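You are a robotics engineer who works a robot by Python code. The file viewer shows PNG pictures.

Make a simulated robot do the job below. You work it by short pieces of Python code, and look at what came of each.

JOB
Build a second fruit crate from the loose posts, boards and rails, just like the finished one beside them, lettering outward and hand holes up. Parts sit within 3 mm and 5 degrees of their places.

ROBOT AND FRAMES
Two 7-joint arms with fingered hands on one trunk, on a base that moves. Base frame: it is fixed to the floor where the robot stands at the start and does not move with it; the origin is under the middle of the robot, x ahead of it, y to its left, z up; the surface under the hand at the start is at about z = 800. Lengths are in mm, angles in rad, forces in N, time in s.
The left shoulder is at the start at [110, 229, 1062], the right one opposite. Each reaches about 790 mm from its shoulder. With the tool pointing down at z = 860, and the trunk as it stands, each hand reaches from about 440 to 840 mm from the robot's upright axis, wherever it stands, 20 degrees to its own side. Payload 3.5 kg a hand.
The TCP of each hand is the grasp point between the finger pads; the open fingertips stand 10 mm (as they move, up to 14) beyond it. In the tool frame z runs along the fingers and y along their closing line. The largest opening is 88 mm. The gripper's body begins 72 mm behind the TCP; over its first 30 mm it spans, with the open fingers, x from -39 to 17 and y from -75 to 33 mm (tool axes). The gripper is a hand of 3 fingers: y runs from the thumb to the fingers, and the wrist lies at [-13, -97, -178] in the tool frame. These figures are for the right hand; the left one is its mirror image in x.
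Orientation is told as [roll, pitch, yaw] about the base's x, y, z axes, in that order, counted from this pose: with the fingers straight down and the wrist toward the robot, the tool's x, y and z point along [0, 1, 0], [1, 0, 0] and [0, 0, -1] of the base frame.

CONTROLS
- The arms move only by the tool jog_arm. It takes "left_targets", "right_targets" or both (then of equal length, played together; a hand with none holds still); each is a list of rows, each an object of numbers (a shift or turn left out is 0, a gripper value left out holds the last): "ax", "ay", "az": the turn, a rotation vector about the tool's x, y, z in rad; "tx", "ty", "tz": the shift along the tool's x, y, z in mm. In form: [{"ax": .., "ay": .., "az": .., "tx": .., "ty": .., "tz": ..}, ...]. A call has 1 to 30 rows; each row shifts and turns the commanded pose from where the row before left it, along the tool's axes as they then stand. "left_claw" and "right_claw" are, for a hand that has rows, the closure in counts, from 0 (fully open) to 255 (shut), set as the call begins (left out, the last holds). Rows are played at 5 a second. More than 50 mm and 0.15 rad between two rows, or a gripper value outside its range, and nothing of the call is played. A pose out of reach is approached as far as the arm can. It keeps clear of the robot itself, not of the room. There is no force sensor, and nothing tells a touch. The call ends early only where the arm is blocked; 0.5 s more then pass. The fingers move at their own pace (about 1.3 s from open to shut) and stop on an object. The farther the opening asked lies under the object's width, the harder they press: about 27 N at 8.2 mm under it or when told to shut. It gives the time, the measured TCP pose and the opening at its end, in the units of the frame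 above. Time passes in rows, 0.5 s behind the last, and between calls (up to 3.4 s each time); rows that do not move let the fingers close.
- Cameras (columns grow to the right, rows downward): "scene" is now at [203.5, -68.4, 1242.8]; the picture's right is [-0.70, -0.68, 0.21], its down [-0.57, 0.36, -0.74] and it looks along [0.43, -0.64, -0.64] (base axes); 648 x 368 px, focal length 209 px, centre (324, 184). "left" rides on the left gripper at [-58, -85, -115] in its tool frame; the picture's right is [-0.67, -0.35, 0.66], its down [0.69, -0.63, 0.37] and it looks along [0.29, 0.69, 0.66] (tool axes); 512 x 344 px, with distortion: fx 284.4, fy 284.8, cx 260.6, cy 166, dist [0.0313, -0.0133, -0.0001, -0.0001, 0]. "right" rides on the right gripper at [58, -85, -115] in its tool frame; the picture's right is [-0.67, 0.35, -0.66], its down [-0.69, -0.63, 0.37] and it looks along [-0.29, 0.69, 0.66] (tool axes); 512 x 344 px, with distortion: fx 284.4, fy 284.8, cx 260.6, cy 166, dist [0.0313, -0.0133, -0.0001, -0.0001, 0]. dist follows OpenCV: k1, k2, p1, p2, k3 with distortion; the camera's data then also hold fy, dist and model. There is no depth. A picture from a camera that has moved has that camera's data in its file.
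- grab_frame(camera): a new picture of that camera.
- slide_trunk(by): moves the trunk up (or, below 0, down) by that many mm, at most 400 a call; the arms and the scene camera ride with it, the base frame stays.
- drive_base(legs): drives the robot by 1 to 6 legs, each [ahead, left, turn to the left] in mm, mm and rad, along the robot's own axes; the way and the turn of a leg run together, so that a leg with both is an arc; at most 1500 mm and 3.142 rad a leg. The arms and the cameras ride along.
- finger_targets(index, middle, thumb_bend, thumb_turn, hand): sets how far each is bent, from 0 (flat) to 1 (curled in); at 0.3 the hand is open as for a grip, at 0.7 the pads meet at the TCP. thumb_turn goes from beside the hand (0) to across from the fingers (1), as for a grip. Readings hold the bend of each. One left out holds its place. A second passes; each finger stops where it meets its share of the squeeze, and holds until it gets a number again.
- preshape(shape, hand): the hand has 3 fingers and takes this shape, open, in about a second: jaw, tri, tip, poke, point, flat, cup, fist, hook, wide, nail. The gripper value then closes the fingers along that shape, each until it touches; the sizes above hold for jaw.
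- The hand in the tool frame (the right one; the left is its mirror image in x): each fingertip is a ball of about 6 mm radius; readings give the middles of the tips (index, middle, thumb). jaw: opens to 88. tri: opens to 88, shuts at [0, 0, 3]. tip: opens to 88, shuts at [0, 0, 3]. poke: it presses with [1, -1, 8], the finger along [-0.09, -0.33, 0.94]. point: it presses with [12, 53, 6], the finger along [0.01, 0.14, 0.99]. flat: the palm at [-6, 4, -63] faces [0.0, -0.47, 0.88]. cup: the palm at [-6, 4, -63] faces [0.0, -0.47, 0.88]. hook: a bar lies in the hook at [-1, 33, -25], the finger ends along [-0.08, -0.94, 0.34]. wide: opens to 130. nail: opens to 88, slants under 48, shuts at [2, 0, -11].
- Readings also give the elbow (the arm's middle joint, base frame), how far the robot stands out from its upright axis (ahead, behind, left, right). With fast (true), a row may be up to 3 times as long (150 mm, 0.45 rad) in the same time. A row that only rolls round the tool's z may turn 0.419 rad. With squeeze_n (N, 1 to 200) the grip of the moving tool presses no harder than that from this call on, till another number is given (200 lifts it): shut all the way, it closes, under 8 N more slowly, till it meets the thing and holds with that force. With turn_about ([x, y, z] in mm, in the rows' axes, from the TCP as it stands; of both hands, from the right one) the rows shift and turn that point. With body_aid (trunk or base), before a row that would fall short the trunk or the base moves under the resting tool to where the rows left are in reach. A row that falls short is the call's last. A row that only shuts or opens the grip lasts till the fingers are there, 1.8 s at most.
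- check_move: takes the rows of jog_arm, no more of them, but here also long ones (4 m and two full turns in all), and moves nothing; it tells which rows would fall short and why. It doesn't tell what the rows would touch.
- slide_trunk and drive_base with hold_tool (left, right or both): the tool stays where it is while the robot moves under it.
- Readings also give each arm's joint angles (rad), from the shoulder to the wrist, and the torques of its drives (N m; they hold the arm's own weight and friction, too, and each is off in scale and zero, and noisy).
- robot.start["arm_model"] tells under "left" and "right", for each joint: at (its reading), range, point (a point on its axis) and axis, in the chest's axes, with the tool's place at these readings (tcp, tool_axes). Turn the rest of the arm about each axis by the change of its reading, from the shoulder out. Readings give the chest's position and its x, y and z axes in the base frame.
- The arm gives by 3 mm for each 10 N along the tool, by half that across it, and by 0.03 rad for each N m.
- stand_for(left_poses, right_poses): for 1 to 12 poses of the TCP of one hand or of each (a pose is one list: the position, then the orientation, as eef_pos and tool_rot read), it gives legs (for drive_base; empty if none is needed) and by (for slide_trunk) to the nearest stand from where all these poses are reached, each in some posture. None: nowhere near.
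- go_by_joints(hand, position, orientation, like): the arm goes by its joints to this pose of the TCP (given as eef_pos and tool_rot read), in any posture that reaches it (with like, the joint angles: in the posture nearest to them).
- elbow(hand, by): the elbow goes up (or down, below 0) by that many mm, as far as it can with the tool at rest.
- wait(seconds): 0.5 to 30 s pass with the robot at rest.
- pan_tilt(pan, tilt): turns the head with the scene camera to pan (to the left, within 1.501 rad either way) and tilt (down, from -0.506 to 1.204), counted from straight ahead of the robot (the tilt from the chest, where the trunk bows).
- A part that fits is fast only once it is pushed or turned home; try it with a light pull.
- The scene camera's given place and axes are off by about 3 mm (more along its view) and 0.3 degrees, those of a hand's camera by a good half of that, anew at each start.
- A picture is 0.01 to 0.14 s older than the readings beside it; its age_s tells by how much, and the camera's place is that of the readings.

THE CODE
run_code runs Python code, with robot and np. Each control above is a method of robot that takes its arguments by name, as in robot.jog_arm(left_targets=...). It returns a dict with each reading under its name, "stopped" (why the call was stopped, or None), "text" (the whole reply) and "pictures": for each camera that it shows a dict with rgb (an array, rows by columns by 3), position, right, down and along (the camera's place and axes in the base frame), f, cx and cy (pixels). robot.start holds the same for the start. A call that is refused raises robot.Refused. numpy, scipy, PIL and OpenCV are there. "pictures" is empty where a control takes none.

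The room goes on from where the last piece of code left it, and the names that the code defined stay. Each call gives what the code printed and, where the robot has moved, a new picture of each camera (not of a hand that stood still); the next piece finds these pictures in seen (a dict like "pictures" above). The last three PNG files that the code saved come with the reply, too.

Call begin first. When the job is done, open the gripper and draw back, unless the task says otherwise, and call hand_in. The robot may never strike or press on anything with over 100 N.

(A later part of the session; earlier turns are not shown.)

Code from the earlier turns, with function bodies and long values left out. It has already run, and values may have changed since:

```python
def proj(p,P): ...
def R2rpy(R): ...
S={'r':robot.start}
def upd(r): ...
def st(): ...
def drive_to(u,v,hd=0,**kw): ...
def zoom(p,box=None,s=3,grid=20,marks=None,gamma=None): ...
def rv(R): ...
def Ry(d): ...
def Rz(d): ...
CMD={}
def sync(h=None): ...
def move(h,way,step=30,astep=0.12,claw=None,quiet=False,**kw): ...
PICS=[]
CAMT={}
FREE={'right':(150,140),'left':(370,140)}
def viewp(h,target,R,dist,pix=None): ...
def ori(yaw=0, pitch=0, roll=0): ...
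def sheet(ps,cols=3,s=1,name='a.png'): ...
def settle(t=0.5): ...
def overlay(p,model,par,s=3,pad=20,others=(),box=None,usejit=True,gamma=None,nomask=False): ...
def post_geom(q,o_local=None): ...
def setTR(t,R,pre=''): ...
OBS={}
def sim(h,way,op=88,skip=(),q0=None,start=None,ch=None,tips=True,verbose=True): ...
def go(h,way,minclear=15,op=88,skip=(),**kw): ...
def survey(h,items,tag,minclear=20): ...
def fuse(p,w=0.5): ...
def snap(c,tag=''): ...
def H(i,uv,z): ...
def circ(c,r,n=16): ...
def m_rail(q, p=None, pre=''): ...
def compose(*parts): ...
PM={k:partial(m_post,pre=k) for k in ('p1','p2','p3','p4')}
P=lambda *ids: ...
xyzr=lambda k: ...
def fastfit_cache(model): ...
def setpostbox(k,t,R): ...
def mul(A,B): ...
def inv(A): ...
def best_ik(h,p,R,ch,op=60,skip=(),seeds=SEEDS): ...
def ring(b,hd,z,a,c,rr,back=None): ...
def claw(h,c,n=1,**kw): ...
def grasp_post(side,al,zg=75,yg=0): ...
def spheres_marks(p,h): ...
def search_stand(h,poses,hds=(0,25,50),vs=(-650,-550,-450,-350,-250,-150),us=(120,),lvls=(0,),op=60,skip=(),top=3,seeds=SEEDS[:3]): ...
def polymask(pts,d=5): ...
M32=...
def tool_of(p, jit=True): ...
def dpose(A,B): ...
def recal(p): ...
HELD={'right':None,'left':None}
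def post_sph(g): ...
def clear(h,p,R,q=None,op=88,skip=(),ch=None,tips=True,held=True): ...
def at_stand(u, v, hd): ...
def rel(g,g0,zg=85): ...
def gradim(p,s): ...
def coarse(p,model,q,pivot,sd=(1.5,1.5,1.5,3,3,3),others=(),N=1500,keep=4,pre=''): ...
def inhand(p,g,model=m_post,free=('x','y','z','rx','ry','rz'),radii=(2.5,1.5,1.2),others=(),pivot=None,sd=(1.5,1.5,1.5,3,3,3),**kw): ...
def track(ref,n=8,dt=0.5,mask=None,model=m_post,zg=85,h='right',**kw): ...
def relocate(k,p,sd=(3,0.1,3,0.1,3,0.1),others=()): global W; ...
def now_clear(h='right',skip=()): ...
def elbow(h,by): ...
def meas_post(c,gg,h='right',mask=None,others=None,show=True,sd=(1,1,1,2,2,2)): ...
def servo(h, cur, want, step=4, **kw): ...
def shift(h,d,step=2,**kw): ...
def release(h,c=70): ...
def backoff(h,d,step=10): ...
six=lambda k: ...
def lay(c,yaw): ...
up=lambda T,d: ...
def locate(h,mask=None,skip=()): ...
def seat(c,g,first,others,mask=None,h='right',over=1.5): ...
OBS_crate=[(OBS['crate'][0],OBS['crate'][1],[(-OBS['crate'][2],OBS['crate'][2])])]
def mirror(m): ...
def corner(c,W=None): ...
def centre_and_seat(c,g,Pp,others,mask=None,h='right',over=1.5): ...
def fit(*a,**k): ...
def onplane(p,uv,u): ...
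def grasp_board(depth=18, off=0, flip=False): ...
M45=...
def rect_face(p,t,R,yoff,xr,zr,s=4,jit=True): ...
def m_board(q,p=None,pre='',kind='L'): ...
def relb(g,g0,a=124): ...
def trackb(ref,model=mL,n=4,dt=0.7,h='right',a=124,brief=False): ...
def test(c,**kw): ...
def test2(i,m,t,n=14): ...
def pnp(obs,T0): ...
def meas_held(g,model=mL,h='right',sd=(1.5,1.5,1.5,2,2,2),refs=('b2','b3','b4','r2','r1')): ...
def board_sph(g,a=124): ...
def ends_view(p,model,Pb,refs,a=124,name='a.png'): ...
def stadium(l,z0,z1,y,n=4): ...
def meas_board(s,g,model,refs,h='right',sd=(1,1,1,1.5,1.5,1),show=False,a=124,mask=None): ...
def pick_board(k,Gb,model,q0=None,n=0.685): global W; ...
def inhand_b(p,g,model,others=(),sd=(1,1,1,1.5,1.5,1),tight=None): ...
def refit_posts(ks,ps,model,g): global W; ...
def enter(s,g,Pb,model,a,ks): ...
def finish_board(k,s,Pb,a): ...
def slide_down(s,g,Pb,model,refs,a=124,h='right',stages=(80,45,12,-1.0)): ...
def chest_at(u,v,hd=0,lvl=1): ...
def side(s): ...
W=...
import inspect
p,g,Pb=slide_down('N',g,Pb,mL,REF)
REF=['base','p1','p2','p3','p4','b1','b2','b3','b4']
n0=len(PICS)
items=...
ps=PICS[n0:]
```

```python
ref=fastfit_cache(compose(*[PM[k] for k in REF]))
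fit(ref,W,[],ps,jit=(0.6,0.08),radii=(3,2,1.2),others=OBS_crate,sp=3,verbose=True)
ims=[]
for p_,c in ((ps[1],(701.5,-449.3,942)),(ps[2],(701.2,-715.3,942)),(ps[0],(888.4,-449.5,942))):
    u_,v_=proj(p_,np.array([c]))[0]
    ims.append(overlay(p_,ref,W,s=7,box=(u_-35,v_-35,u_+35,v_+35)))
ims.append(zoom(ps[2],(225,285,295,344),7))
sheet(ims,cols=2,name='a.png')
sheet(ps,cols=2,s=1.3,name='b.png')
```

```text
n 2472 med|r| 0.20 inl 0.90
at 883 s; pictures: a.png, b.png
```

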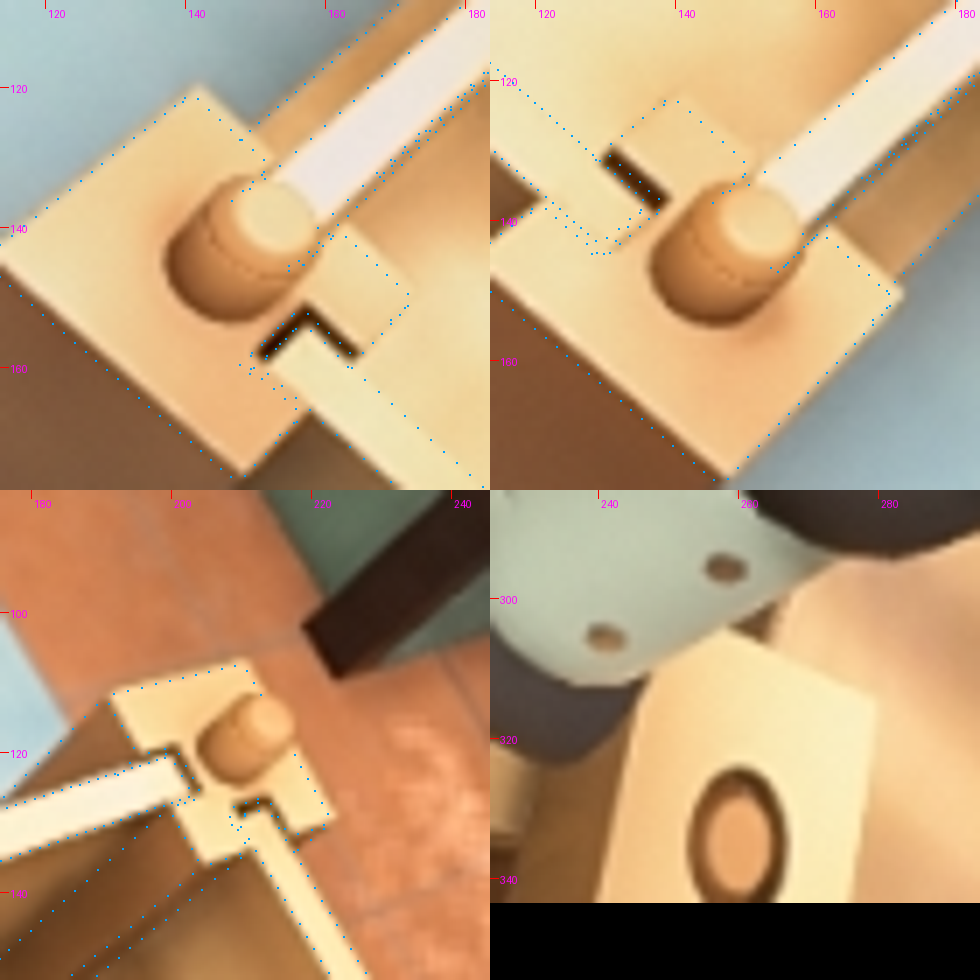

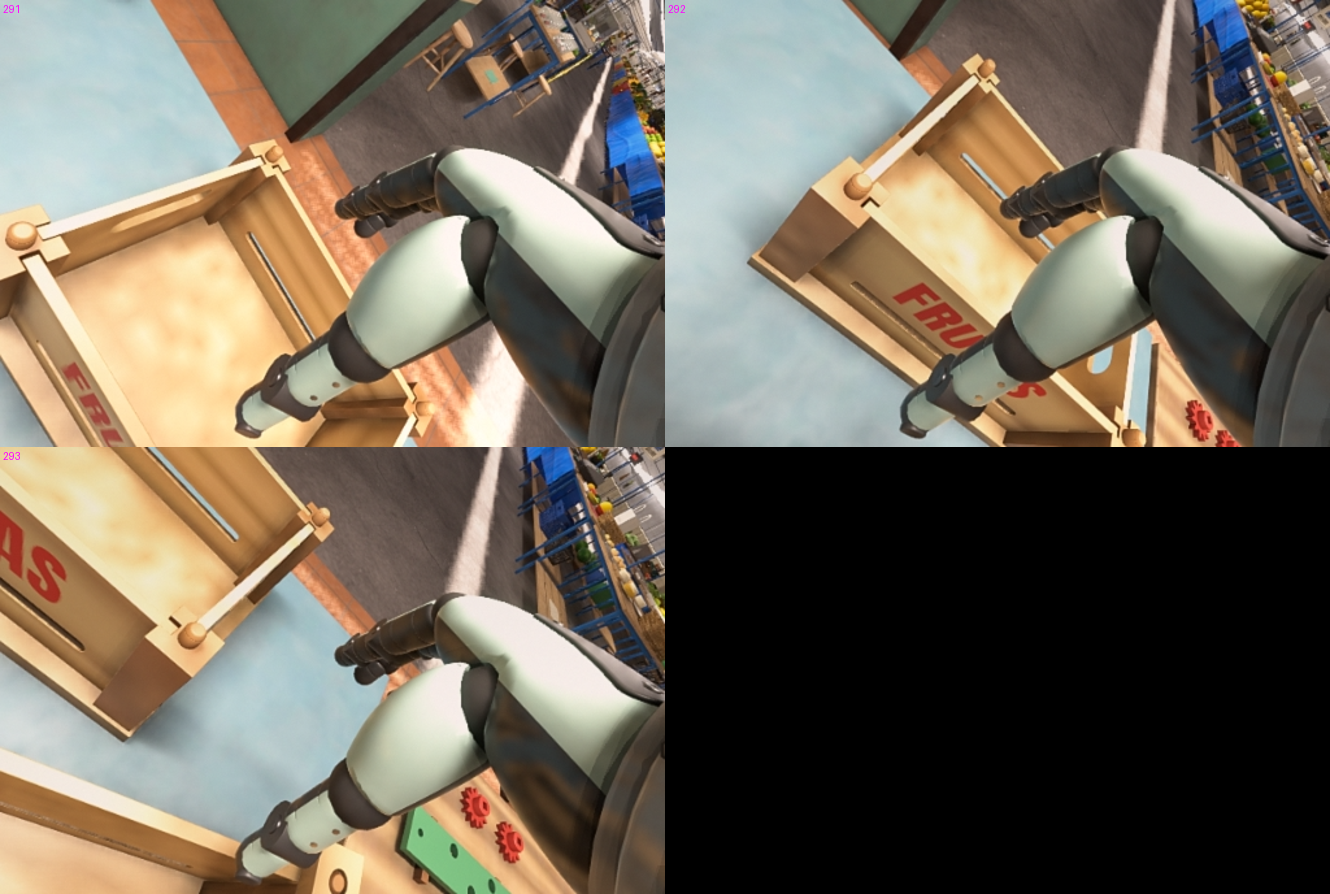

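```python
def arc(c,r,a0,a1,n=10):
    a=np.linspace(a0,a1,n+1); P=np.c_[c[0]+r*np.cos(a),c[1]+r*np.sin(a),np.full(n+1,c[2])]
    return [np.array([P[i],P[i+1]]) for i in range(n)]
def m_pegs(q,p=None):
    E=[]
    for k in q.get('pegs',('p1','p2','p3','p4')):
        c=np.array([q['g'+k+'x'],q['g'+k+'y'],q['gz']]); d=p['position']-c; a=np.arctan2(d[1],d[0]); r=q['gr']
        E+=arc(c,r,a-1.4,a+1.4,8)+arc(c+[0,0,q['gh']],q['grt'],0,2*np.pi,14)
        for s in (-1,1):
            o=r*np.array([np.cos(a+s*1.54),np.sin(a+s*1.54),0]); E.append(np.array([c+o,c+o+[0,0,7]]))
    return np.array(E),[]
m_pegs.perpic=True
for k in ('p1','p2','p3','p4'): W['g'+k+'x']=W[k+'x']; W['g'+k+'y']=W[k+'y']
W.update(gz=936.7,gr=6.0,gh=13.0,grt=4.0)
ims=[]
for p_,c in ((ps[1],(701.5,-449.3,942)),(ps[2],(701.2,-715.3,942)),(ps[0],(888.4,-449.5,942)),(ps[0],(701.5,-449.3,942))):
    u_,v_=proj(p_,np.array([c]))[0]
    ims.append(overlay(p_,m_pegs,W,s=10,box=(u_-22,v_-22,u_+22,v_+22)))
sheet(ims,cols=2,name='a.png')
```

```text
at 883 s; pictures: a.png
```

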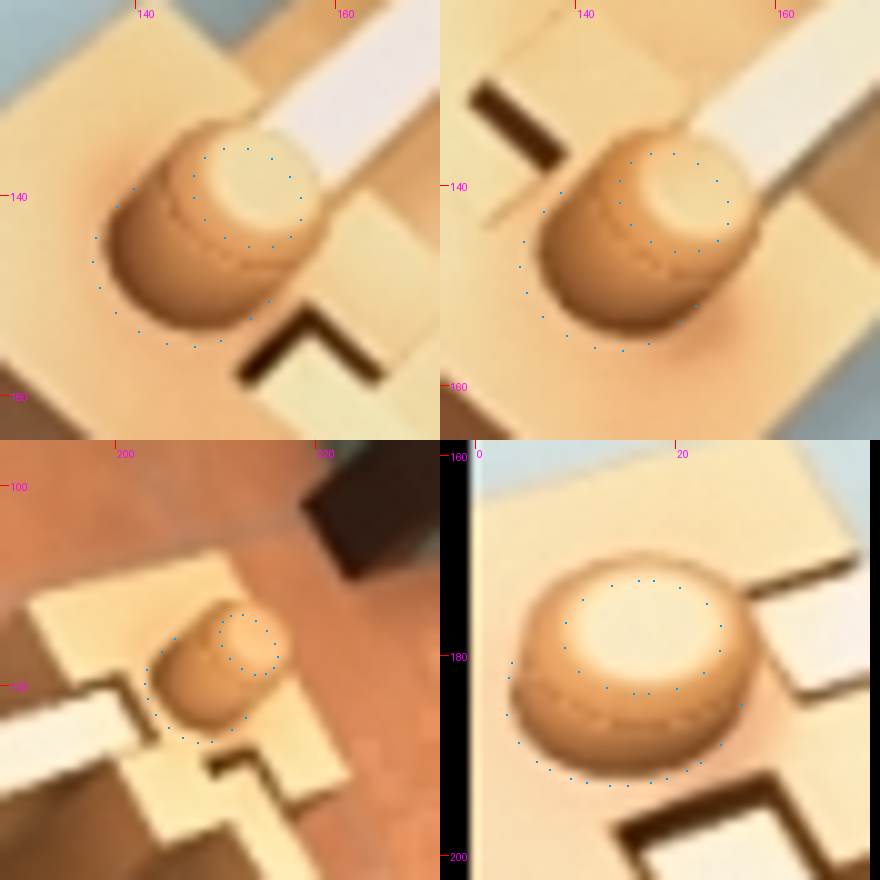

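```python
refc=fastfit_cache(compose(*[PM[k] for k in REF]))
def m_all2(q,p=None):
    E,S_=refc(q,p); E2,_=m_pegs(q,p); return np.concatenate([E,E2]),S_
m_all2.perpic=True
fr=['gz','gr','gh','grt']+['g'+k+s for k in ('p1','p2','p3','p4') for s in 'xy']+[k+s for k in ('p1','p2','p3','p4') for s in ('x','y','z')]+['b2x','b2y','b2z','b3x','b3y','b3z','b4x','b4y','b4z','b1x','b1y','b1z']
W2=fit(m_all2,W,fr,ps,jit=(0.6,0.08),radii=(2.5,2,1.5,1.2),others=OBS_crate,sp=3,verbose=True,prior={k:1.5 for k in fr})
ims=[]
for p_,c in ((ps[1],(701.5,-449.3,942)),(ps[2],(701.2,-715.3,942)),(ps[0],(888.4,-449.5,942)),(ps[0],(701.5,-449.3,942))):
    u_,v_=proj(p_,np.array([c]))[0]
    ims.append(overlay(p_,m_all2,W2,s=7,box=(u_-35,v_-35,u_+35,v_+35)))
sheet(ims,cols=2,name='a.png')
print([p_['jit'] for p_ in ps])
```

```text
n 2757 med|r| 0.14 inl 0.94 gz=938.23(0.37) gr=5.97(0.11) gh=13.33(0.27) grt=4.10(0.08) gp1x=701.72(0.16) gp1y=-449.38(0.20) gp2x=887.15(0.43) gp2y=-716.11(0.33) gp3x=887.68(0.41) gp3y=-449.67(0.28) gp4x=701.53(0.25) gp4y=-715.70(0.23) p1x=701.82(0.18) p1y=-449.40(0.17) p1z=817.62(0.42) p2x=887.91(0.37) p2y=-716.23(0.22) p2z=817.42(0.40) p3x=888.43(0.63) p3y=-449.61(0.20) p3z=817.09(0.56) p4x=701.59(0.18) p4y=-715.59(0.19) p4z=817.61(0.36) b2x=701.57(0.11) b2y=-582.84(0.20) b2z=935.06(0.30) b3x=794.47(0.28) b3y=-449.12(0.17) b3z=935.52(0.50) b4x=795.02(0.46) b4y=-715.47(0.18) b4z=935.84(0.33) b1x=887.09(0.30) b1y=-583.44(0.39) b1z=936.30(0.35)
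[array([-0.16,  0.53,  0.48,  0.04,  0.05,  0.01]), array([-0.47,  0.36,  0.64,  0.05,  0.09, -0.02]), array([ 0.7 , -0.32,  0.59, -0.02,  0.05,  0.01])]
at 883 s; pictures: a.png
```

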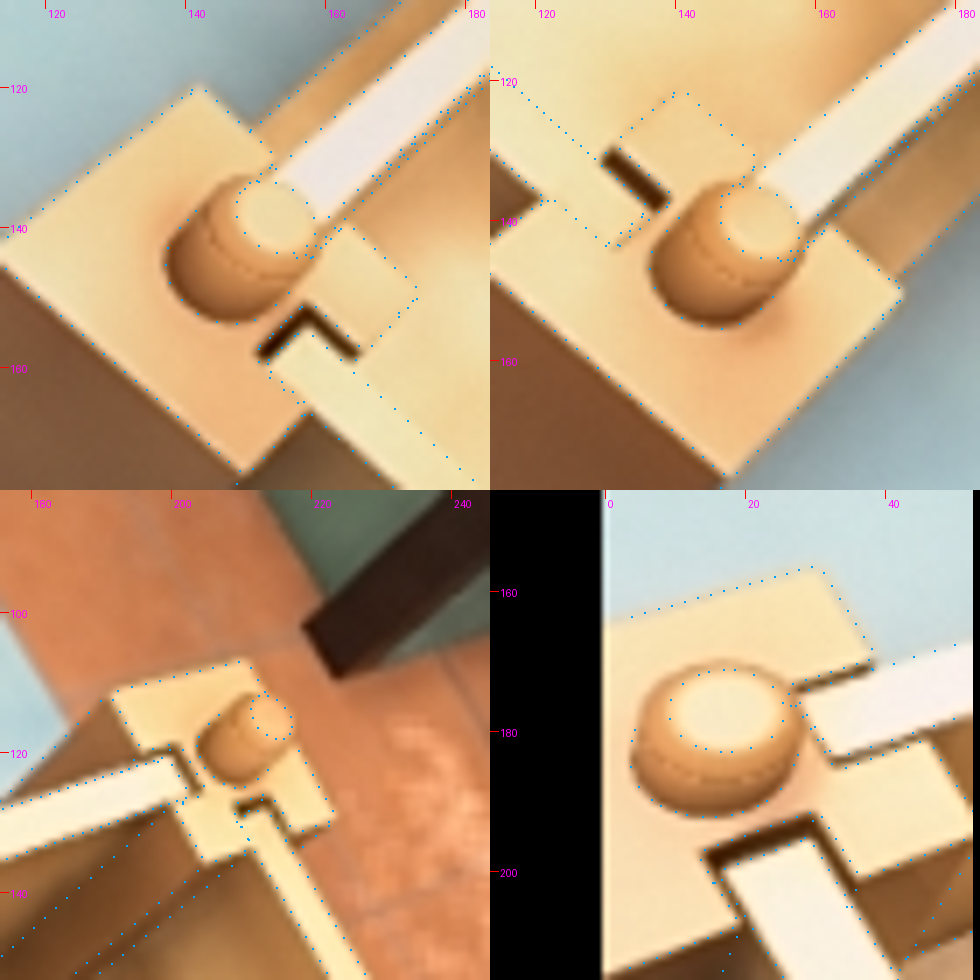

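```python
W=W2
print(PM['r1'],PM['r2'])
def railpose(k): return PM[k](W)[1][0][:2]
def railside(s):
    a,b={'L':('p3','p1'),'R':('p2','p4')}[s]
    ta=np.array([W['g'+a+'x'],W['g'+a+'y']]); tb=np.array([W['g'+b+'x'],W['g'+b+'y']]); d=tb-ta
    return np.r_[(ta+tb)/2,W['gz']+W['rt']],Rz(np.degrees(np.arctan2(d[1],d[0])))
for k in ('r1','r2'): print(railpose(k))
print(railside('L'),railside('R')); print(ori(0),ori(90))
HELD['right']=None
print('pick r1'); o1=search_stand('right',[(np.array([418,-252,900.]),ori(2)),(np.array([418,-252,811.]),ori(2))],hds=(0,20,40),vs=(-450,-350,-250,-150),us=(-50,30,110),lvls=(1,2),op=50,skip=('r1','table'),top=8)
print('pick r2'); o2=search_stand('right',[(np.array([943,-52,900.]),ori(2)),(np.array([943,-52,811.]),ori(2))],hds=(0,15,30,45),vs=(-250,-180,-110),us=(110,),lvls=(0,1,2),op=50,skip=('r2','table'),top=8)
```

```text
functools.partial(<function m_rail at 0x7f78c9902980>, pre='r1') functools.partial(<function m_rail at 0x7f78c9902980>, pre='r2')
(array([ 418.09, -251.76,  813.04]), array([[-0.03, -1.  ,  0.  ],
       [ 1.  , -0.03,  0.  ],
       [ 0.  ,  0.  ,  1.  ]]))
(array([942.69, -51.83, 812.53]), array([[-0.04, -1.  ,  0.  ],
       [ 1.  , -0.04,  0.  ],
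       [ 0.  ,  0.  ,  1.  ]]))
(array([ 794.7 , -449.52,  951.43]), array([[-1., -0.,  0.],
       [ 0., -1.,  0.],
       [ 0.,  0.,  1.]])) (array([ 794.34, -715.9 ,  951.43]), array([[-1., -0.,  0.],
       [ 0., -1.,  0.],
       [ 0.,  0.,  1.]]))
[[ 0.  1.  0.]
 [ 1.  0.  0.]
 [ 0.  0. -1.]] [[-1.  0.  0.]
 [ 0.  1.  0.]
 [ 0.  0. -1.]]
pick r1
   hd 0 u -50 v -250 l 2 m0.73 (122.6, 'f1', 'rack') [ 1.01  0.44 -1.2   1.72  0.94 -1.75  1.93]
   hd 20 u -50 v -350 l 2 m0.70 (82.9, 'elbow', 'crate') [ 0.98  0.53 -1.18  1.77  1.06 -1.99  2.3 ]
   hd 0 u -50 v -350 l 1 m0.63 (39.2, 'elbow', 'crate') [ 1.77  0.38 -1.42  1.77  1.52 -1.88  2.37]
   hd 0 u -50 v -150 l 2 m0.60 (122.6, 'f1', 'rack') [ 0.9   0.73 -1.14  1.91  0.92 -1.61  1.8 ]
   hd 0 u 30 v -250 l 2 m0.53 (87.6, 'elbow', 'crate') [ 0.89  0.44 -1.22  1.99  0.96 -2.04  2.16]
   hd 20 u -50 v -450 l 2 m0.50 (102.6, 'elbow', 'crate') [ 1.13  0.23 -1.2   1.38  1.04 -1.91  2.24]
   hd 20 u -50 v -250 l 2 m0.47 (96.6, 'elbow', 'crate') [ 0.8   0.82 -1.09  2.05  1.   -1.93  2.22]
   hd 0 u 30 v -350 l 2 m0.45 (89.5, 'elbow', 'crate') [ 1.07  0.15 -1.32  1.68  1.03 -2.02  2.27]
pick r2
   hd 45 u 110 v -110 l 0 m1.08 (117.1, 'elbow', 'p1') [ 1.32  1.48 -0.93  1.27  1.53 -1.45  1.37]
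   hd 45 u 110 v -180 l 0 m1.07 (99.9, 'elbow', 'p1') [ 1.44  1.28 -0.95  1.12  1.46 -1.54  1.42]
   hd 45 u 110 v -110 l 1 m0.96 (126.4, 'cam', 'rack') [ 1.17  1.31 -0.94  1.1   1.4  -1.29  1.29]
   hd 30 u 110 v -110 l 0 m0.86 (109.7, 'fa3', 'rack') [ 1.58  0.95 -0.91  0.91  1.36 -1.51  1.24]
   hd 45 u 110 v -250 l 0 m0.81 (102.3, 'elbow', 'p1') [ 1.55  1.04 -0.92  0.86  1.36 -1.57  1.39]
at 883 s; pictures: none, as the robot has not moved
```

```python
print(chest_at(0,0,0,0)[0],chest_at(0,0,0,1)[0],chest_at(0,0,0,2)[0])
for s in 'LR':
    c=railside(s)[0]
    print('place',s); search_stand('right',[(c+[0,0,40],ori(90)),(c+[0,0,-2],ori(90))],hds=(0,15,30,45),vs=(-650,-590,-530,-450),us=(108,),lvls=(1,2),op=40,skip=('p1','p2','p3','p4','b1','b2','b3','b4','plate'),top=6)
print(list(OBS))
```

```text
[  55.1    -0.82 1039.8 ] [  32.8     6.18 1104.9 ] [ -10.57    1.03 1236.5 ]
place L
   hd 45 u 108 v -590 l 2 m0.82 (129.6, 'elbow', 'crate') [ 0.9   1.02 -0.59  1.03  2.04 -1.37 -0.43]
   hd 30 u 108 v -450 l 2 m0.76 (127.1, 'elbow', 'crate') [ 0.99  0.87 -0.54  0.88  2.09 -1.58 -0.6 ]
   hd 30 u 108 v -590 l 1 m0.75 (51.8, 'elbow', 'crate') [ 1.42  0.85 -0.63  0.98  2.11 -1.69 -0.19]
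   hd 45 u 108 v -530 l 2 m0.72 (135.9, 'elbow', 'crate') [ 0.76  1.17 -0.56  1.16  2.15 -1.34 -0.48]
   hd 45 u 108 v -650 l 1 m0.70 (62.0, 'elbow', 'crate') [ 1.25  1.19 -0.64  1.19  2.17 -1.55 -0.11]
   hd 30 u 108 v -530 l 1 m0.64 (53.3, 'elbow', 'crate') [ 1.33  1.03 -0.64  1.12  2.22 -1.68 -0.21]
place R
   hd 45 u 108 v -650 l 2 m0.76 (85.5, 'elbow', 'crate') [ 0.32  1.09  0.19  1.23  2.1  -1.8  -0.48]
   hd 30 u 108 v -530 l 2 m0.72 (110.1, 'cam', 'crate') [ 0.72  1.01 -0.03  0.84  2.13 -1.98 -0.71]
   hd 30 u 108 v -650 l 2 m0.67 (110.1, 'cam', 'crate') [ 0.89  1.   -0.5   0.94  2.19 -1.62 -0.66]
   hd 45 u 108 v -590 l 2 m0.67 (92.2, 'elbow', 'crate') [ 0.2   1.15  0.29  1.18  2.19 -1.85 -0.57]
   hd 30 u 108 v -590 l 2 m0.65 (110.1, 'cam', 'crate') [ 0.76  0.93 -0.08  0.92  2.05 -1.91 -0.62]
   hd 15 u 108 v -650 l 1 m0.63 (54.1, 'elbow', 'crate') [ 1.38  0.74 -0.31  0.88  2.14 -2.09 -0.3 ]
['table', 'table2', 'crate', 'plate', 'r1', 'r2', 'p2', 'p3', 'p4', 'p1', 'b1', 'b4', 'b3', 'rack', 'b2']
at 883 s; pictures: none, as the robot has not moved
```

```python
go('right',[((640,-640,1090),ori(2))],minclear=20)
r=drive_to(-45,-270,np.radians(5)); print(r['stopped']); sync(); st()
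n0=len(PICS)
c=railpose('r1')[0]
survey('right',[(c,ori(2),330,(140,150)),(c,ori(25),260,(130,150)),(c+[0,60,0],ori(2),200,(150,140))],'r1')
ps=PICS[n0:]; sheet(ps,cols=2,s=1.3)
```

```text
right at [ 639.76 -640.04 1089.7 ] err [-0.24 -0.04 -0.3 ] aerr [-0.35  0.05  0.04] open 86.7
None
left [ 359.43   48.1  1239.4 ] rpy [ -0.11  -0.52 -15.04] open 65.0 q [ 0.98  1.4  -0.24  2.05  2.15 -1.9   1.12] elb [  90.26  247.05 1263.6 ]
right [ 500.01 -362.49 1090.6 ] rpy [-0.17  0.23  7.25] open 86.7 q [ 1.26  0.91 -0.94  1.85  1.48 -1.77  1.64] elb [ 287.59 -646.8  1219.1 ]
base (array([ -41.61, -273.9 ]), np.float64(0.08751914291880919)) out [598.0, 263.0, 585.0, 465.0] trunk [-313.0, 142.0] chest [ -55.36 -270.72 1236.6 ] t 887.5
at 894 s; pictures: scene, right, left, a.png
```

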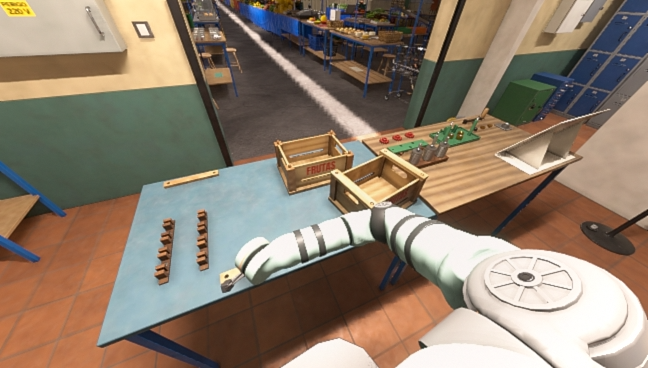

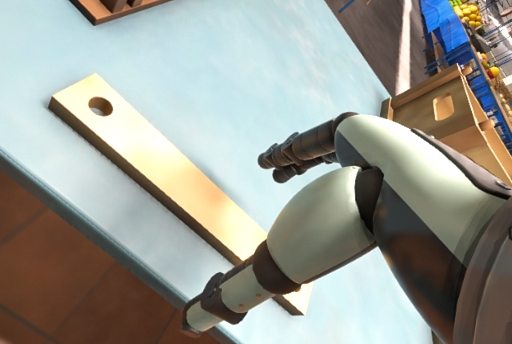

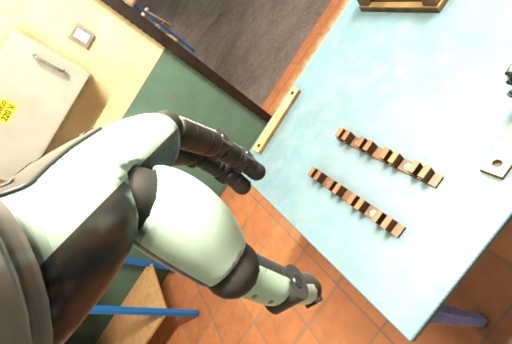

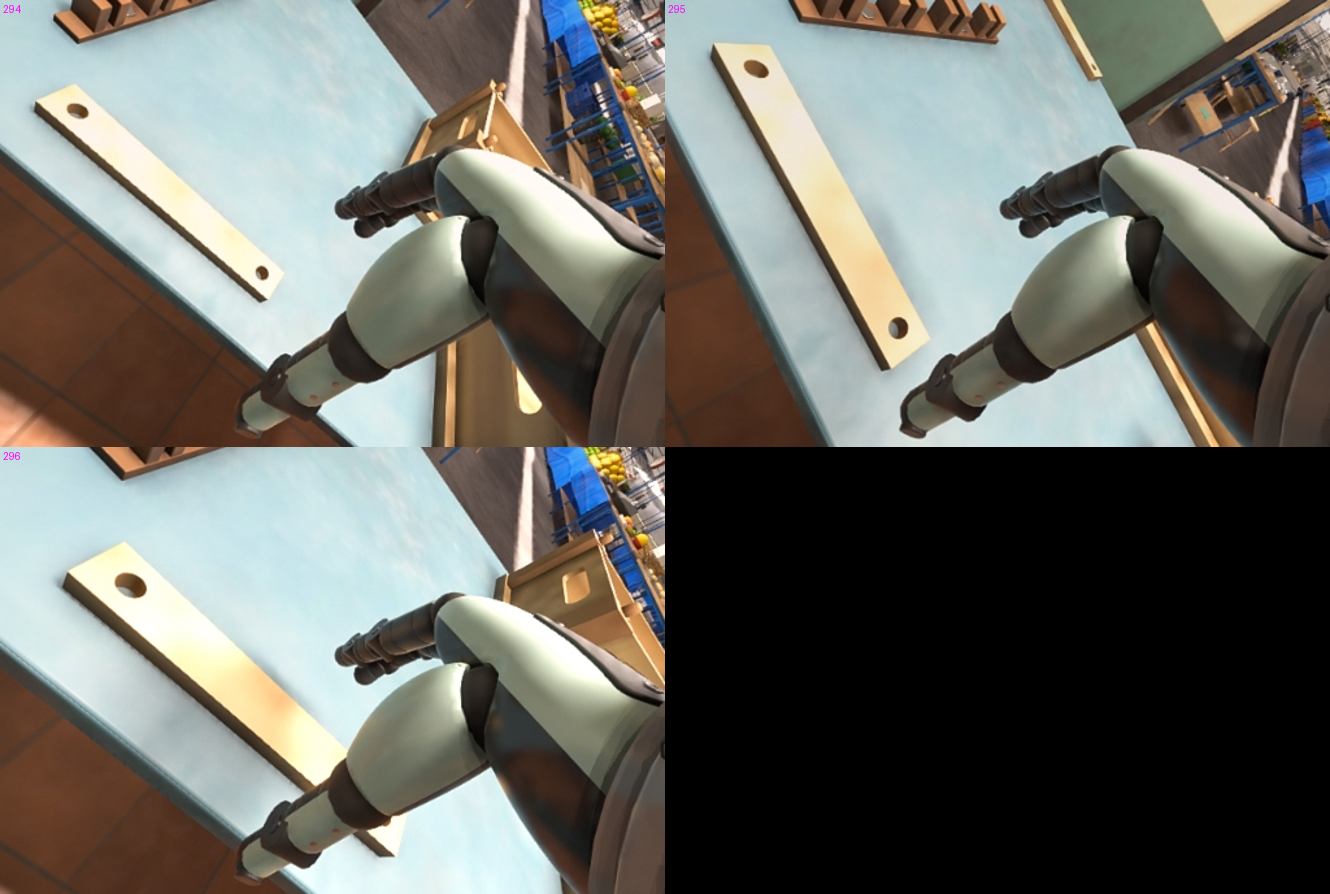

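```python
fr=['r1x','r1y','r1z','r1rz','rl','rw','rt','rd','rs']
W3=fit(PM['r1'],W,fr,ps,jit=(0.6,0.08),radii=(4,3,2,1.5,1.2),sp=3,verbose=True)
sheet([overlay(p_,PM['r1'],W3,s=2.5,box=(20,20,330,330)) for p_ in ps[1:]],cols=2)
print([p_['jit'] for p_ in ps]); print(OBS['table'])
```

```text
n 883 med|r| 0.06 inl 1.00 r1x=418.34(0.87) r1y=-252.11(0.43) r1z=813.60(1.35) r1rz=0.22(0.06) rl=221.32(1.29) rw=31.84(0.20) rt=13.31(0.13) rd=13.03(0.16) rs=185.70(1.07)
[array([-0.37,  0.11, -0.33, -0.04, -0.06,  0.04]), array([ 0.08,  0.03,  0.28, -0.01,  0.01, -0.02]), array([ 0.34, -0.05,  0.05,  0.02,  0.03, -0.04])]
(array([ 675. , -402. ,  784.5]), array([[1., 0., 0.],
       [0., 1., 0.],
       [0., 0., 1.]]), array([310., 548.,  15.]))
at 894 s; pictures: a.png
```

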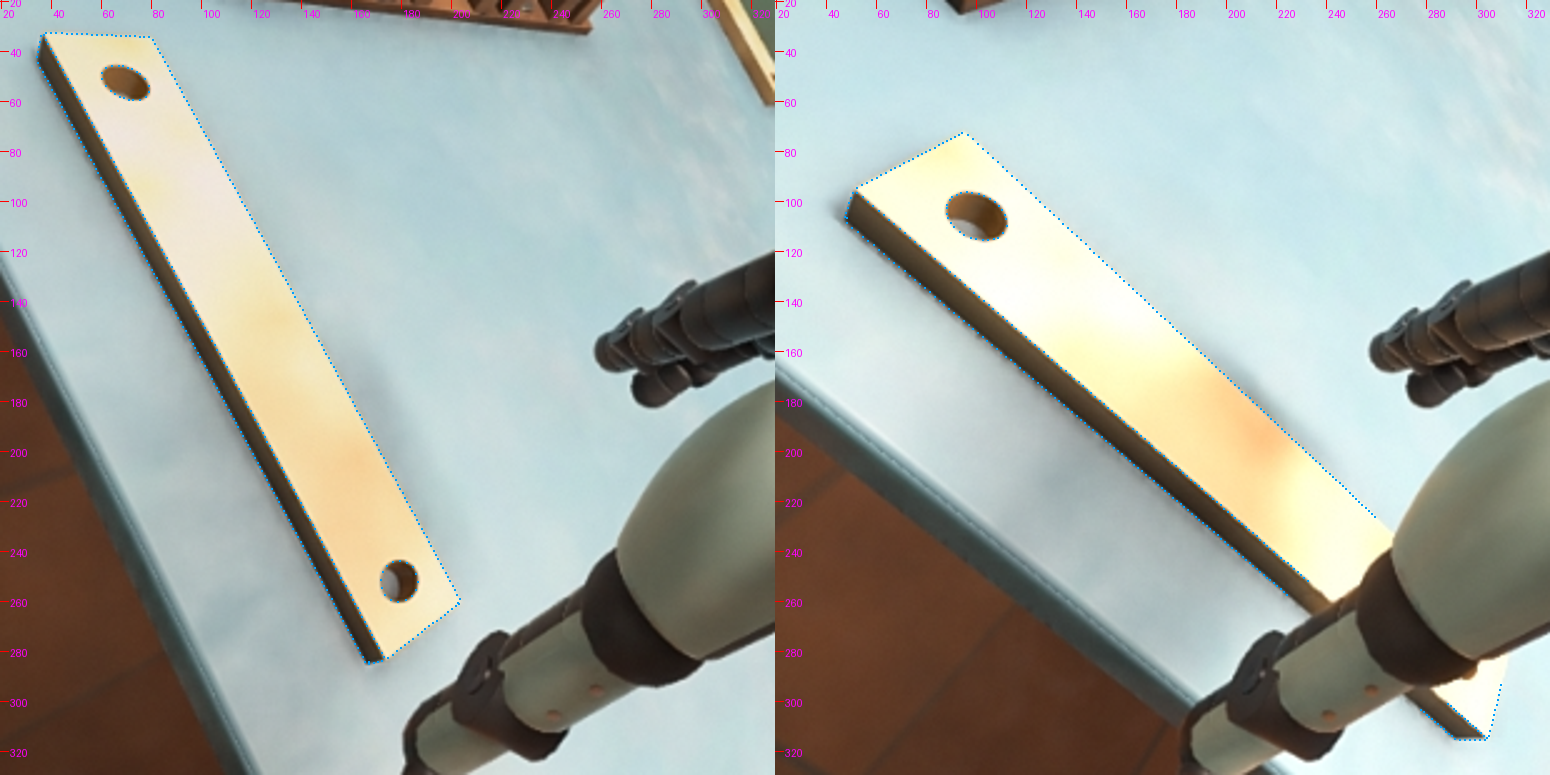

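```python
W3['rs']=186.
W=fit(PM['r1'],W3,['r1x','r1y','r1z','r1rz','rl','rw','rt','rd'],ps,jit=(0.6,0.08),radii=(2,1.5,1.2),sp=3,verbose=True)
# tool pose in the rail frame: tool x along rail x, z down, tip centres 5.5 mm under the top face
Rg=np.array([[1,0,0],[0,-1,0],[0,0,-1.]])
GR=(np.array([0,0,-5.5])-Rg@np.array([-1.5,0,3]),Rg)
a=mul(railpose('r1'),GR); print(a[0],R2rpy(a[1]))
claw('right',125,n=2); print(S['r']['right_opening'],S['r']['right_fingertips'])
go('right',[up(a,60),up(a,25)],op=46,skip=('r1',),step=12,minclear=10); settle()
p=snap('right','r1'); p['mask']=M45
fit(PM['r1'],W,[],[p],jit=(0.7,0.1),radii=(3,2,1.2),verbose=True); print(dpose(tool_of(p),CMD['right']))
overlay(p,PM['r1'],W,s=2.5,box=(0,0,512,344)).save('a.png')
```

```text
n 883 med|r| 0.06 inl 1.00 r1x=418.55(0.43) r1y=-252.09(0.42) r1z=813.25(0.46) r1rz=0.22(0.06) rl=221.67(0.27) rw=31.89(0.08) rt=13.33(0.11) rd=13.05(0.14)
[ 418.51 -250.59  810.75] [0.   0.   0.03]
44.2 [[5.0, 28.1, 3.5], [-8.4, 28.3, 2.9], [0.2, -29.1, 1.7]]
right at [ 420.   -250.31  834.6 ] err [ 1.49  0.28 -1.15] aerr [0.06 0.06 0.14] open 44.7
n 259 med|r| 0.09 inl 1.00 
[ 2.21 -0.78 -0.7   0.02 -0.03  0.2 ]
at 898 s; pictures: scene, right, a.png
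```

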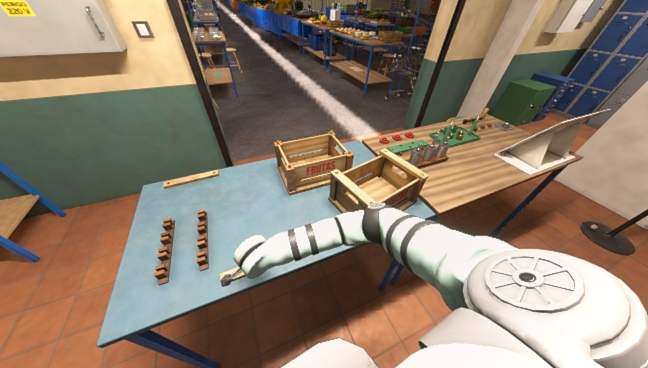

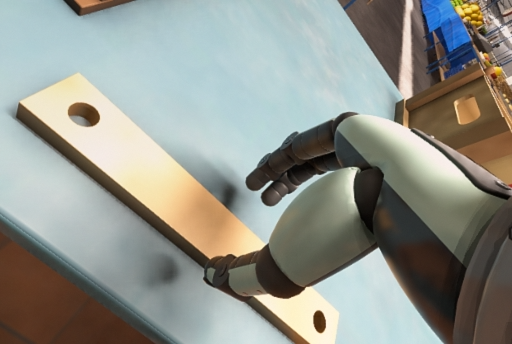

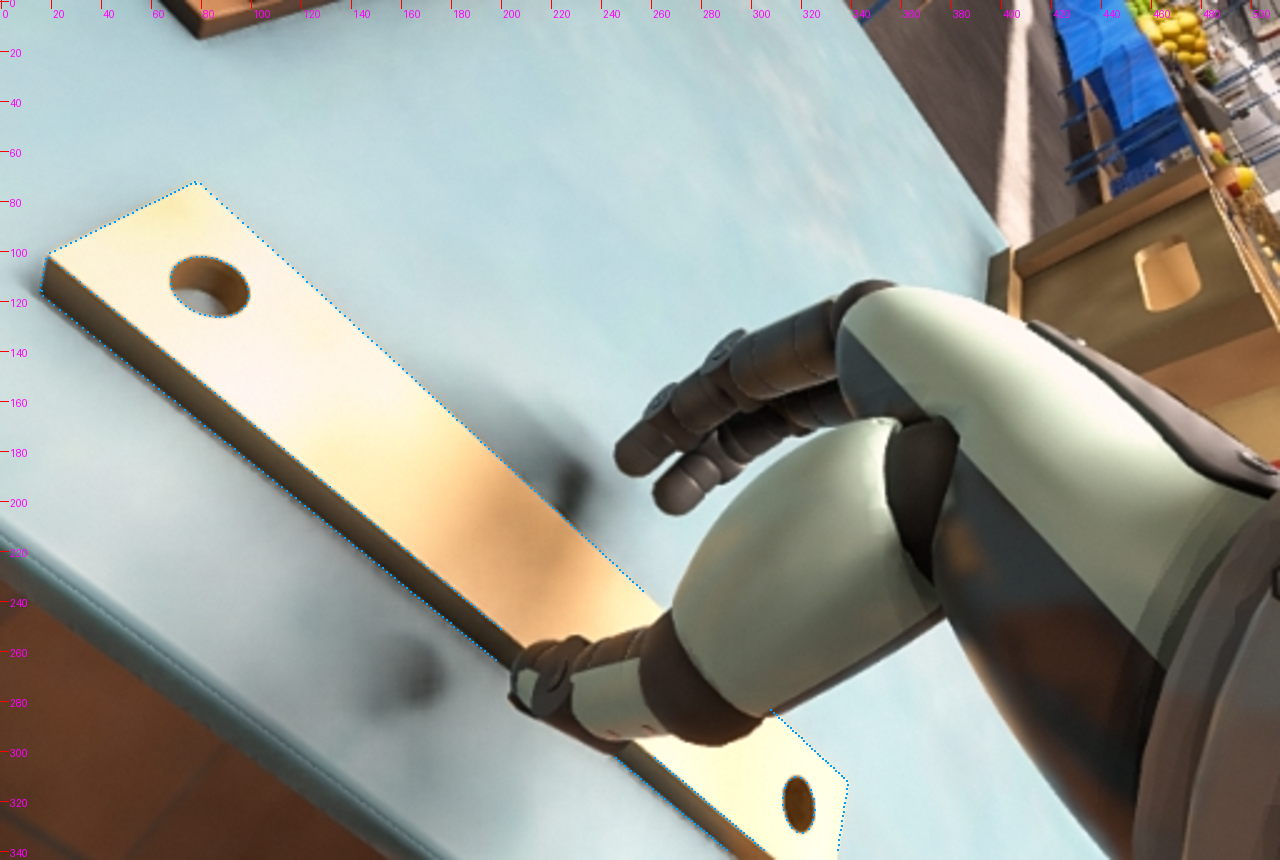

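```python
recal(p)
a=mul(railpose('r1'),GR)
move('right',[up(a,12),up(a,2)],step=4,quiet=True); settle(0.7)
p=snap('right','r1'); p['mask']=M45
fit(PM['r1'],W,[],[p],jit=(0.7,0.1),radii=(3,2,1.2),verbose=True); print('tool-target',dpose(tool_of(p),a)); recal(p)
move('right',[up(a,-0.3)],step=1.5,quiet=True); settle(0.7)
p=snap('right','r1'); p['mask']=M45
fit(PM['r1'],W,[],[p],jit=(0.7,0.1),radii=(3,2,1.2),verbose=True); print('tool-target',dpose(tool_of(p),a))
print(S['r']['right_fingertips'],S['r']['right_bend'])
```

```text
n 260 med|r| 0.08 inl 1.00 
tool-target [ 0.81  0.48  2.4  -0.02 -0.02 -0.29]
n 260 med|r| 0.08 inl 1.00 
tool-target [-0.49  0.34 -0.19 -0.01  0.01 -0.28]
[[5.0, 28.1, 3.5], [-8.4, 28.3, 2.9], [0.2, -29.1, 1.7]] [0.5, 0.5, 0.5, 1.0]
at 902 s; pictures: scene, right
```

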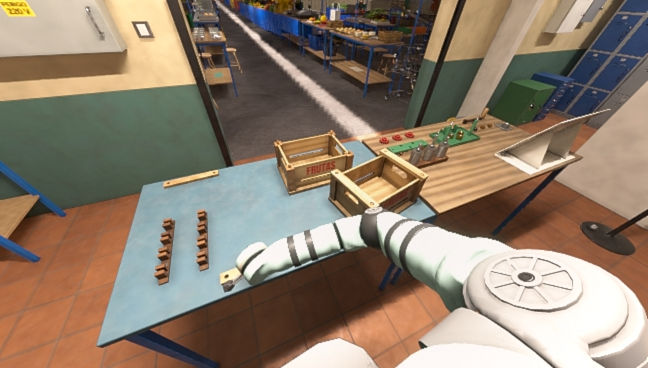

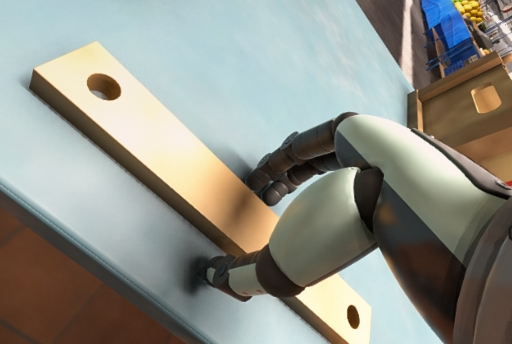

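```python
def rail_in(p,g,sd=(1,1,1,2,1.5,1.5),others=()):
    p['mask']=M32
    return inhand(p,g,model=m_rail,sd=sd,others=others,pivot=(0,0,-5.5))
def trackr(ref,n=3,dt=0.6):
    for i in range(n):
        settle(dt); p=snap('right','trk'); g,q=rail_in(p,ref); D=mul(inv(ref),g)
        print(p['read']['t'],D[0],np.degrees(rv(D[1])),p['read']['right_opening'])
    return g,q,p
n_=0.583
r=upd(robot.finger_targets(index=n_,middle=n_,thumb_bend=n_,hand='right')); settle(0.8); r=S['r']
print(r['right_opening'],r['right_fingertips'],r['right_bend'])
g,q,p=trackr(inv(GR),1)
shift('right',(0,0,8),step=2)
g,q,p=trackr(inv(GR),4)
overlay(p,m_rail,q,s=2.5,box=(0,0,512,344)).save('a.png')
```

```text
25.8 [[4.6, 19.2, 3.6], [-9.3, 19.0, 2.5], [1.9, -20.9, 2.2]] [0.58, 0.58, 0.57, 1.0]
904.2 [0.07 0.43 0.66] [ 0.27 -0.19 -1.7 ] 25.8
right at [ 417.5  -251.06  819.7 ] err [-1.01 -0.47  1.25] aerr [-0.17 -0.   -0.2 ] open 25.8
905.8 [-0.03  0.45  0.64] [ 0.18 -1.45 -1.83] 25.8
906.4 [-0.08  0.49  0.69] [ 0.09 -1.52 -1.8 ] 25.8
907.0 [-0.04  0.44  0.63] [ 0.19 -1.46 -1.83] 25.8
907.6 [-0.03  0.44  0.63] [ 0.17 -1.45 -1.83] 25.8
at 908 s; pictures: scene, right, a.png
```

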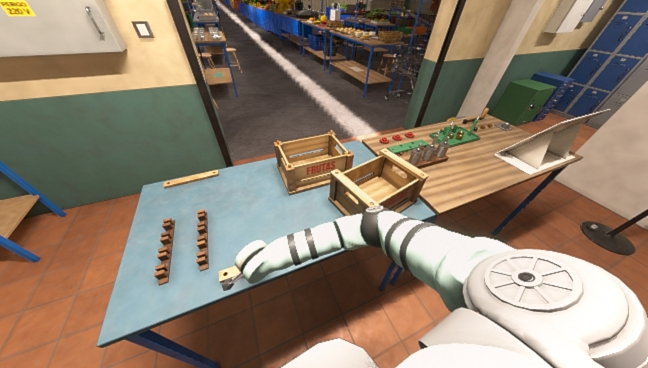

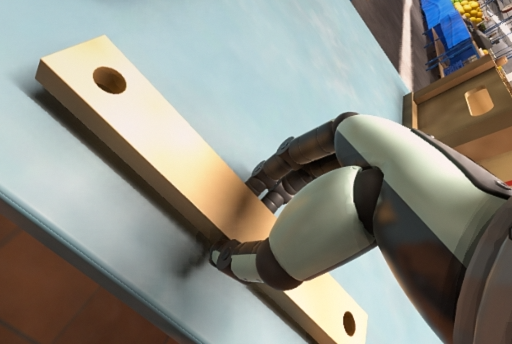

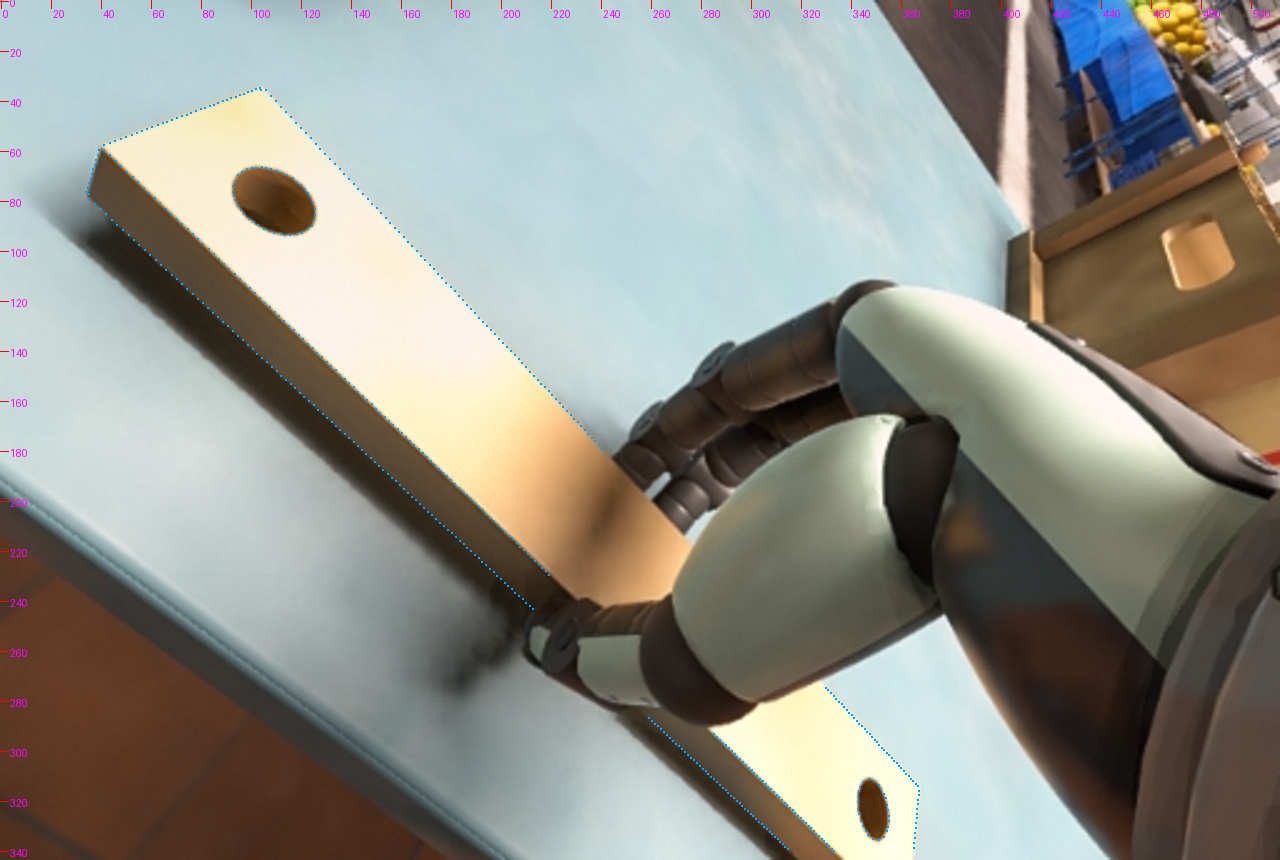

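```python
GH=g
def rail_sph(g): return np.array([np.r_[g[0]+g[1]@[x,y,-6.6],8] for x in np.linspace(-104,104,11) for y in (-9,9)])
HELD['right']=rail_sph(GH); OBS.pop('r1',None)
c=CMD['right'][0]
go('right',[up(CMD['right'],60)],op=32,step=10,minclear=3)
way=[(np.array([450,-290,960.]),ori(20)),(np.array([520,-400,1050.]),ori(55))]
sim('right',way,op=32)
go('right',way,op=32,step=18,astep=0.07)
ch,cm=at_stand(108,-590,30)
tg=mul(railside('R'),inv(GH)); print(tg[0],np.degrees(R2rpy(tg[1])),cm['right'][0])
sim('right',[up(tg,80),up(tg,30),tg],op=32,start=cm['right'],ch=ch,skip=('held',))
```

```text
right at [ 419.48 -250.08  878.7 ] err [0.97 0.51 0.25] aerr [-0.06 -0.   -0.2 ] open 25.8
sim clear (74.2, 'held', 'rack', array([ 426., -260.,  899.])) margin 0.65 err 0.000 q [ 1.17  1.03 -0.98  1.58  1.85 -1.16  0.18]
right at [ 518.18 -402.   1051.1 ] err [-1.82 -2.    1.1 ] aerr [ 0.51 -0.08 -0.19] open 25.3
[ 792.88 -715.5   948.39] [-1.45 -0.15 91.71] [ 670.02 -466.94 1050.  ]
sim clear (13.6, 'idx', 'b4', array([ 793., -715.,  948.])) margin 0.40 err 0.000 q [ 0.84  1.1  -0.7   0.86  2.39 -1.49 -0.95]
at 913 s; pictures: scene, right
```

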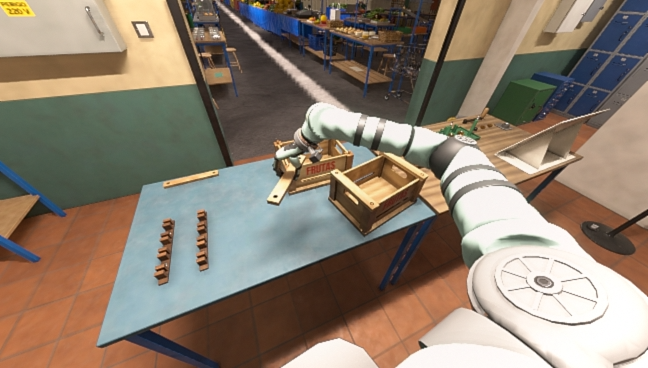

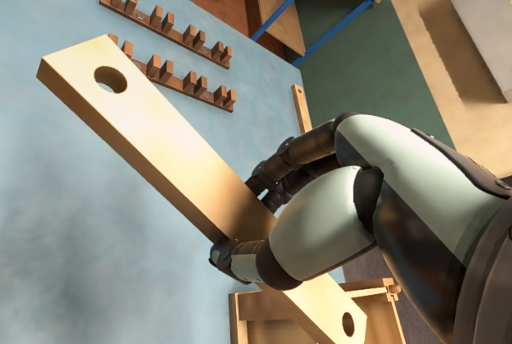

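```python
r=drive_to(106,-610,np.radians(32)); print(r['stopped']); sync(); st()
g,q,p=trackr(GH,1)
GH=g; tg=mul(railside('R'),inv(GH))
go('right',[up(tg,90),up(tg,45)],op=32,step=12,astep=0.06); settle(0.8)
def meas_rail(s,g,sd=(0.7,0.7,0.7,1,1,1),show=False,refit=False):
    global W
    p=snap('right','rail'+s); solids=refc(W)[1]
    g2,q=rail_in(p,g,sd=sd,others=solids)
    occ=m_rail(q)[1]+OBS_crate
    fit(m_all2,W,[],[p],jit=(0.6,0.08),radii=(3,2,1.2),others=occ,sp=3)
    T=tool_of(p); Pb=mul(T,g2); D=mul(inv(railside(s)),Pb)
    e=np.array([D[0]+D[1]@[x,0,-W['rt']]-[x,0,-W['rt']] for x in (93,-93)])
    print('near',e[0],'far',e[1],'rot',np.degrees(rv(D[1])),'| slip',dpose(g2,g),'| t-c',dpose(T,CMD['right'])[:3])
    if show:
        def mm(q,p):
            E,S_=m_all2(q,p); E2,S2=m_rail(q,p,'h'); return np.concatenate([E,E2]),S_+S2
        overlay(p,mm,dict(W,**setTR(*Pb,'h')),s=2.5,box=(0,0,512,344),gamma=1.1,others=OBS_crate).save('a.png')
    return p,g2,Pb,e
p,g,Pb,e=meas_rail('R',GH,show=True)
```

```text
None
left [ 320.17 -143.71 1238.9 ] rpy [ 0.17 -0.4  11.95] open 65.0 q [ 0.98  1.4  -0.24  2.05  2.15 -1.9   1.12] elb [ -12.91  -84.97 1261.3 ]
right [ 663.45 -467.06 1050.8 ] rpy [ 0.34 -0.34 81.96] open 25.3 q [ 1.15  1.03 -0.94  1.61  1.84 -1.18  0.2 ] elb [ 565.56 -837.12 1210.5 ]
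base (array([ 105.35, -612.64]), np.float64(0.5575191429188092)) out [595.0, 261.0, 581.0, 508.0] trunk [-313.0, 142.0] chest [  96.11 -615.65 1237.4 ] t 916.7
917.3 [ 0.08 -0.2  -0.25] [-0.21 -0.17 -0.43] 25.3
right at [ 794.79 -717.42  992.7 ] err [ 1.82 -1.71 -0.94] aerr [-0.11  0.13  0.03] open 25.3
near [-1.33  2.17 44.39] far [-1.33  2.77 43.96] rot [ 0.11 -0.13 -0.19] | slip [-0.03  0.02  0.01  0.11  0.05  0.2 ] | t-c [ 1.32 -2.47 -0.82]
at 924 s; pictures: scene, right, left, a.png
```

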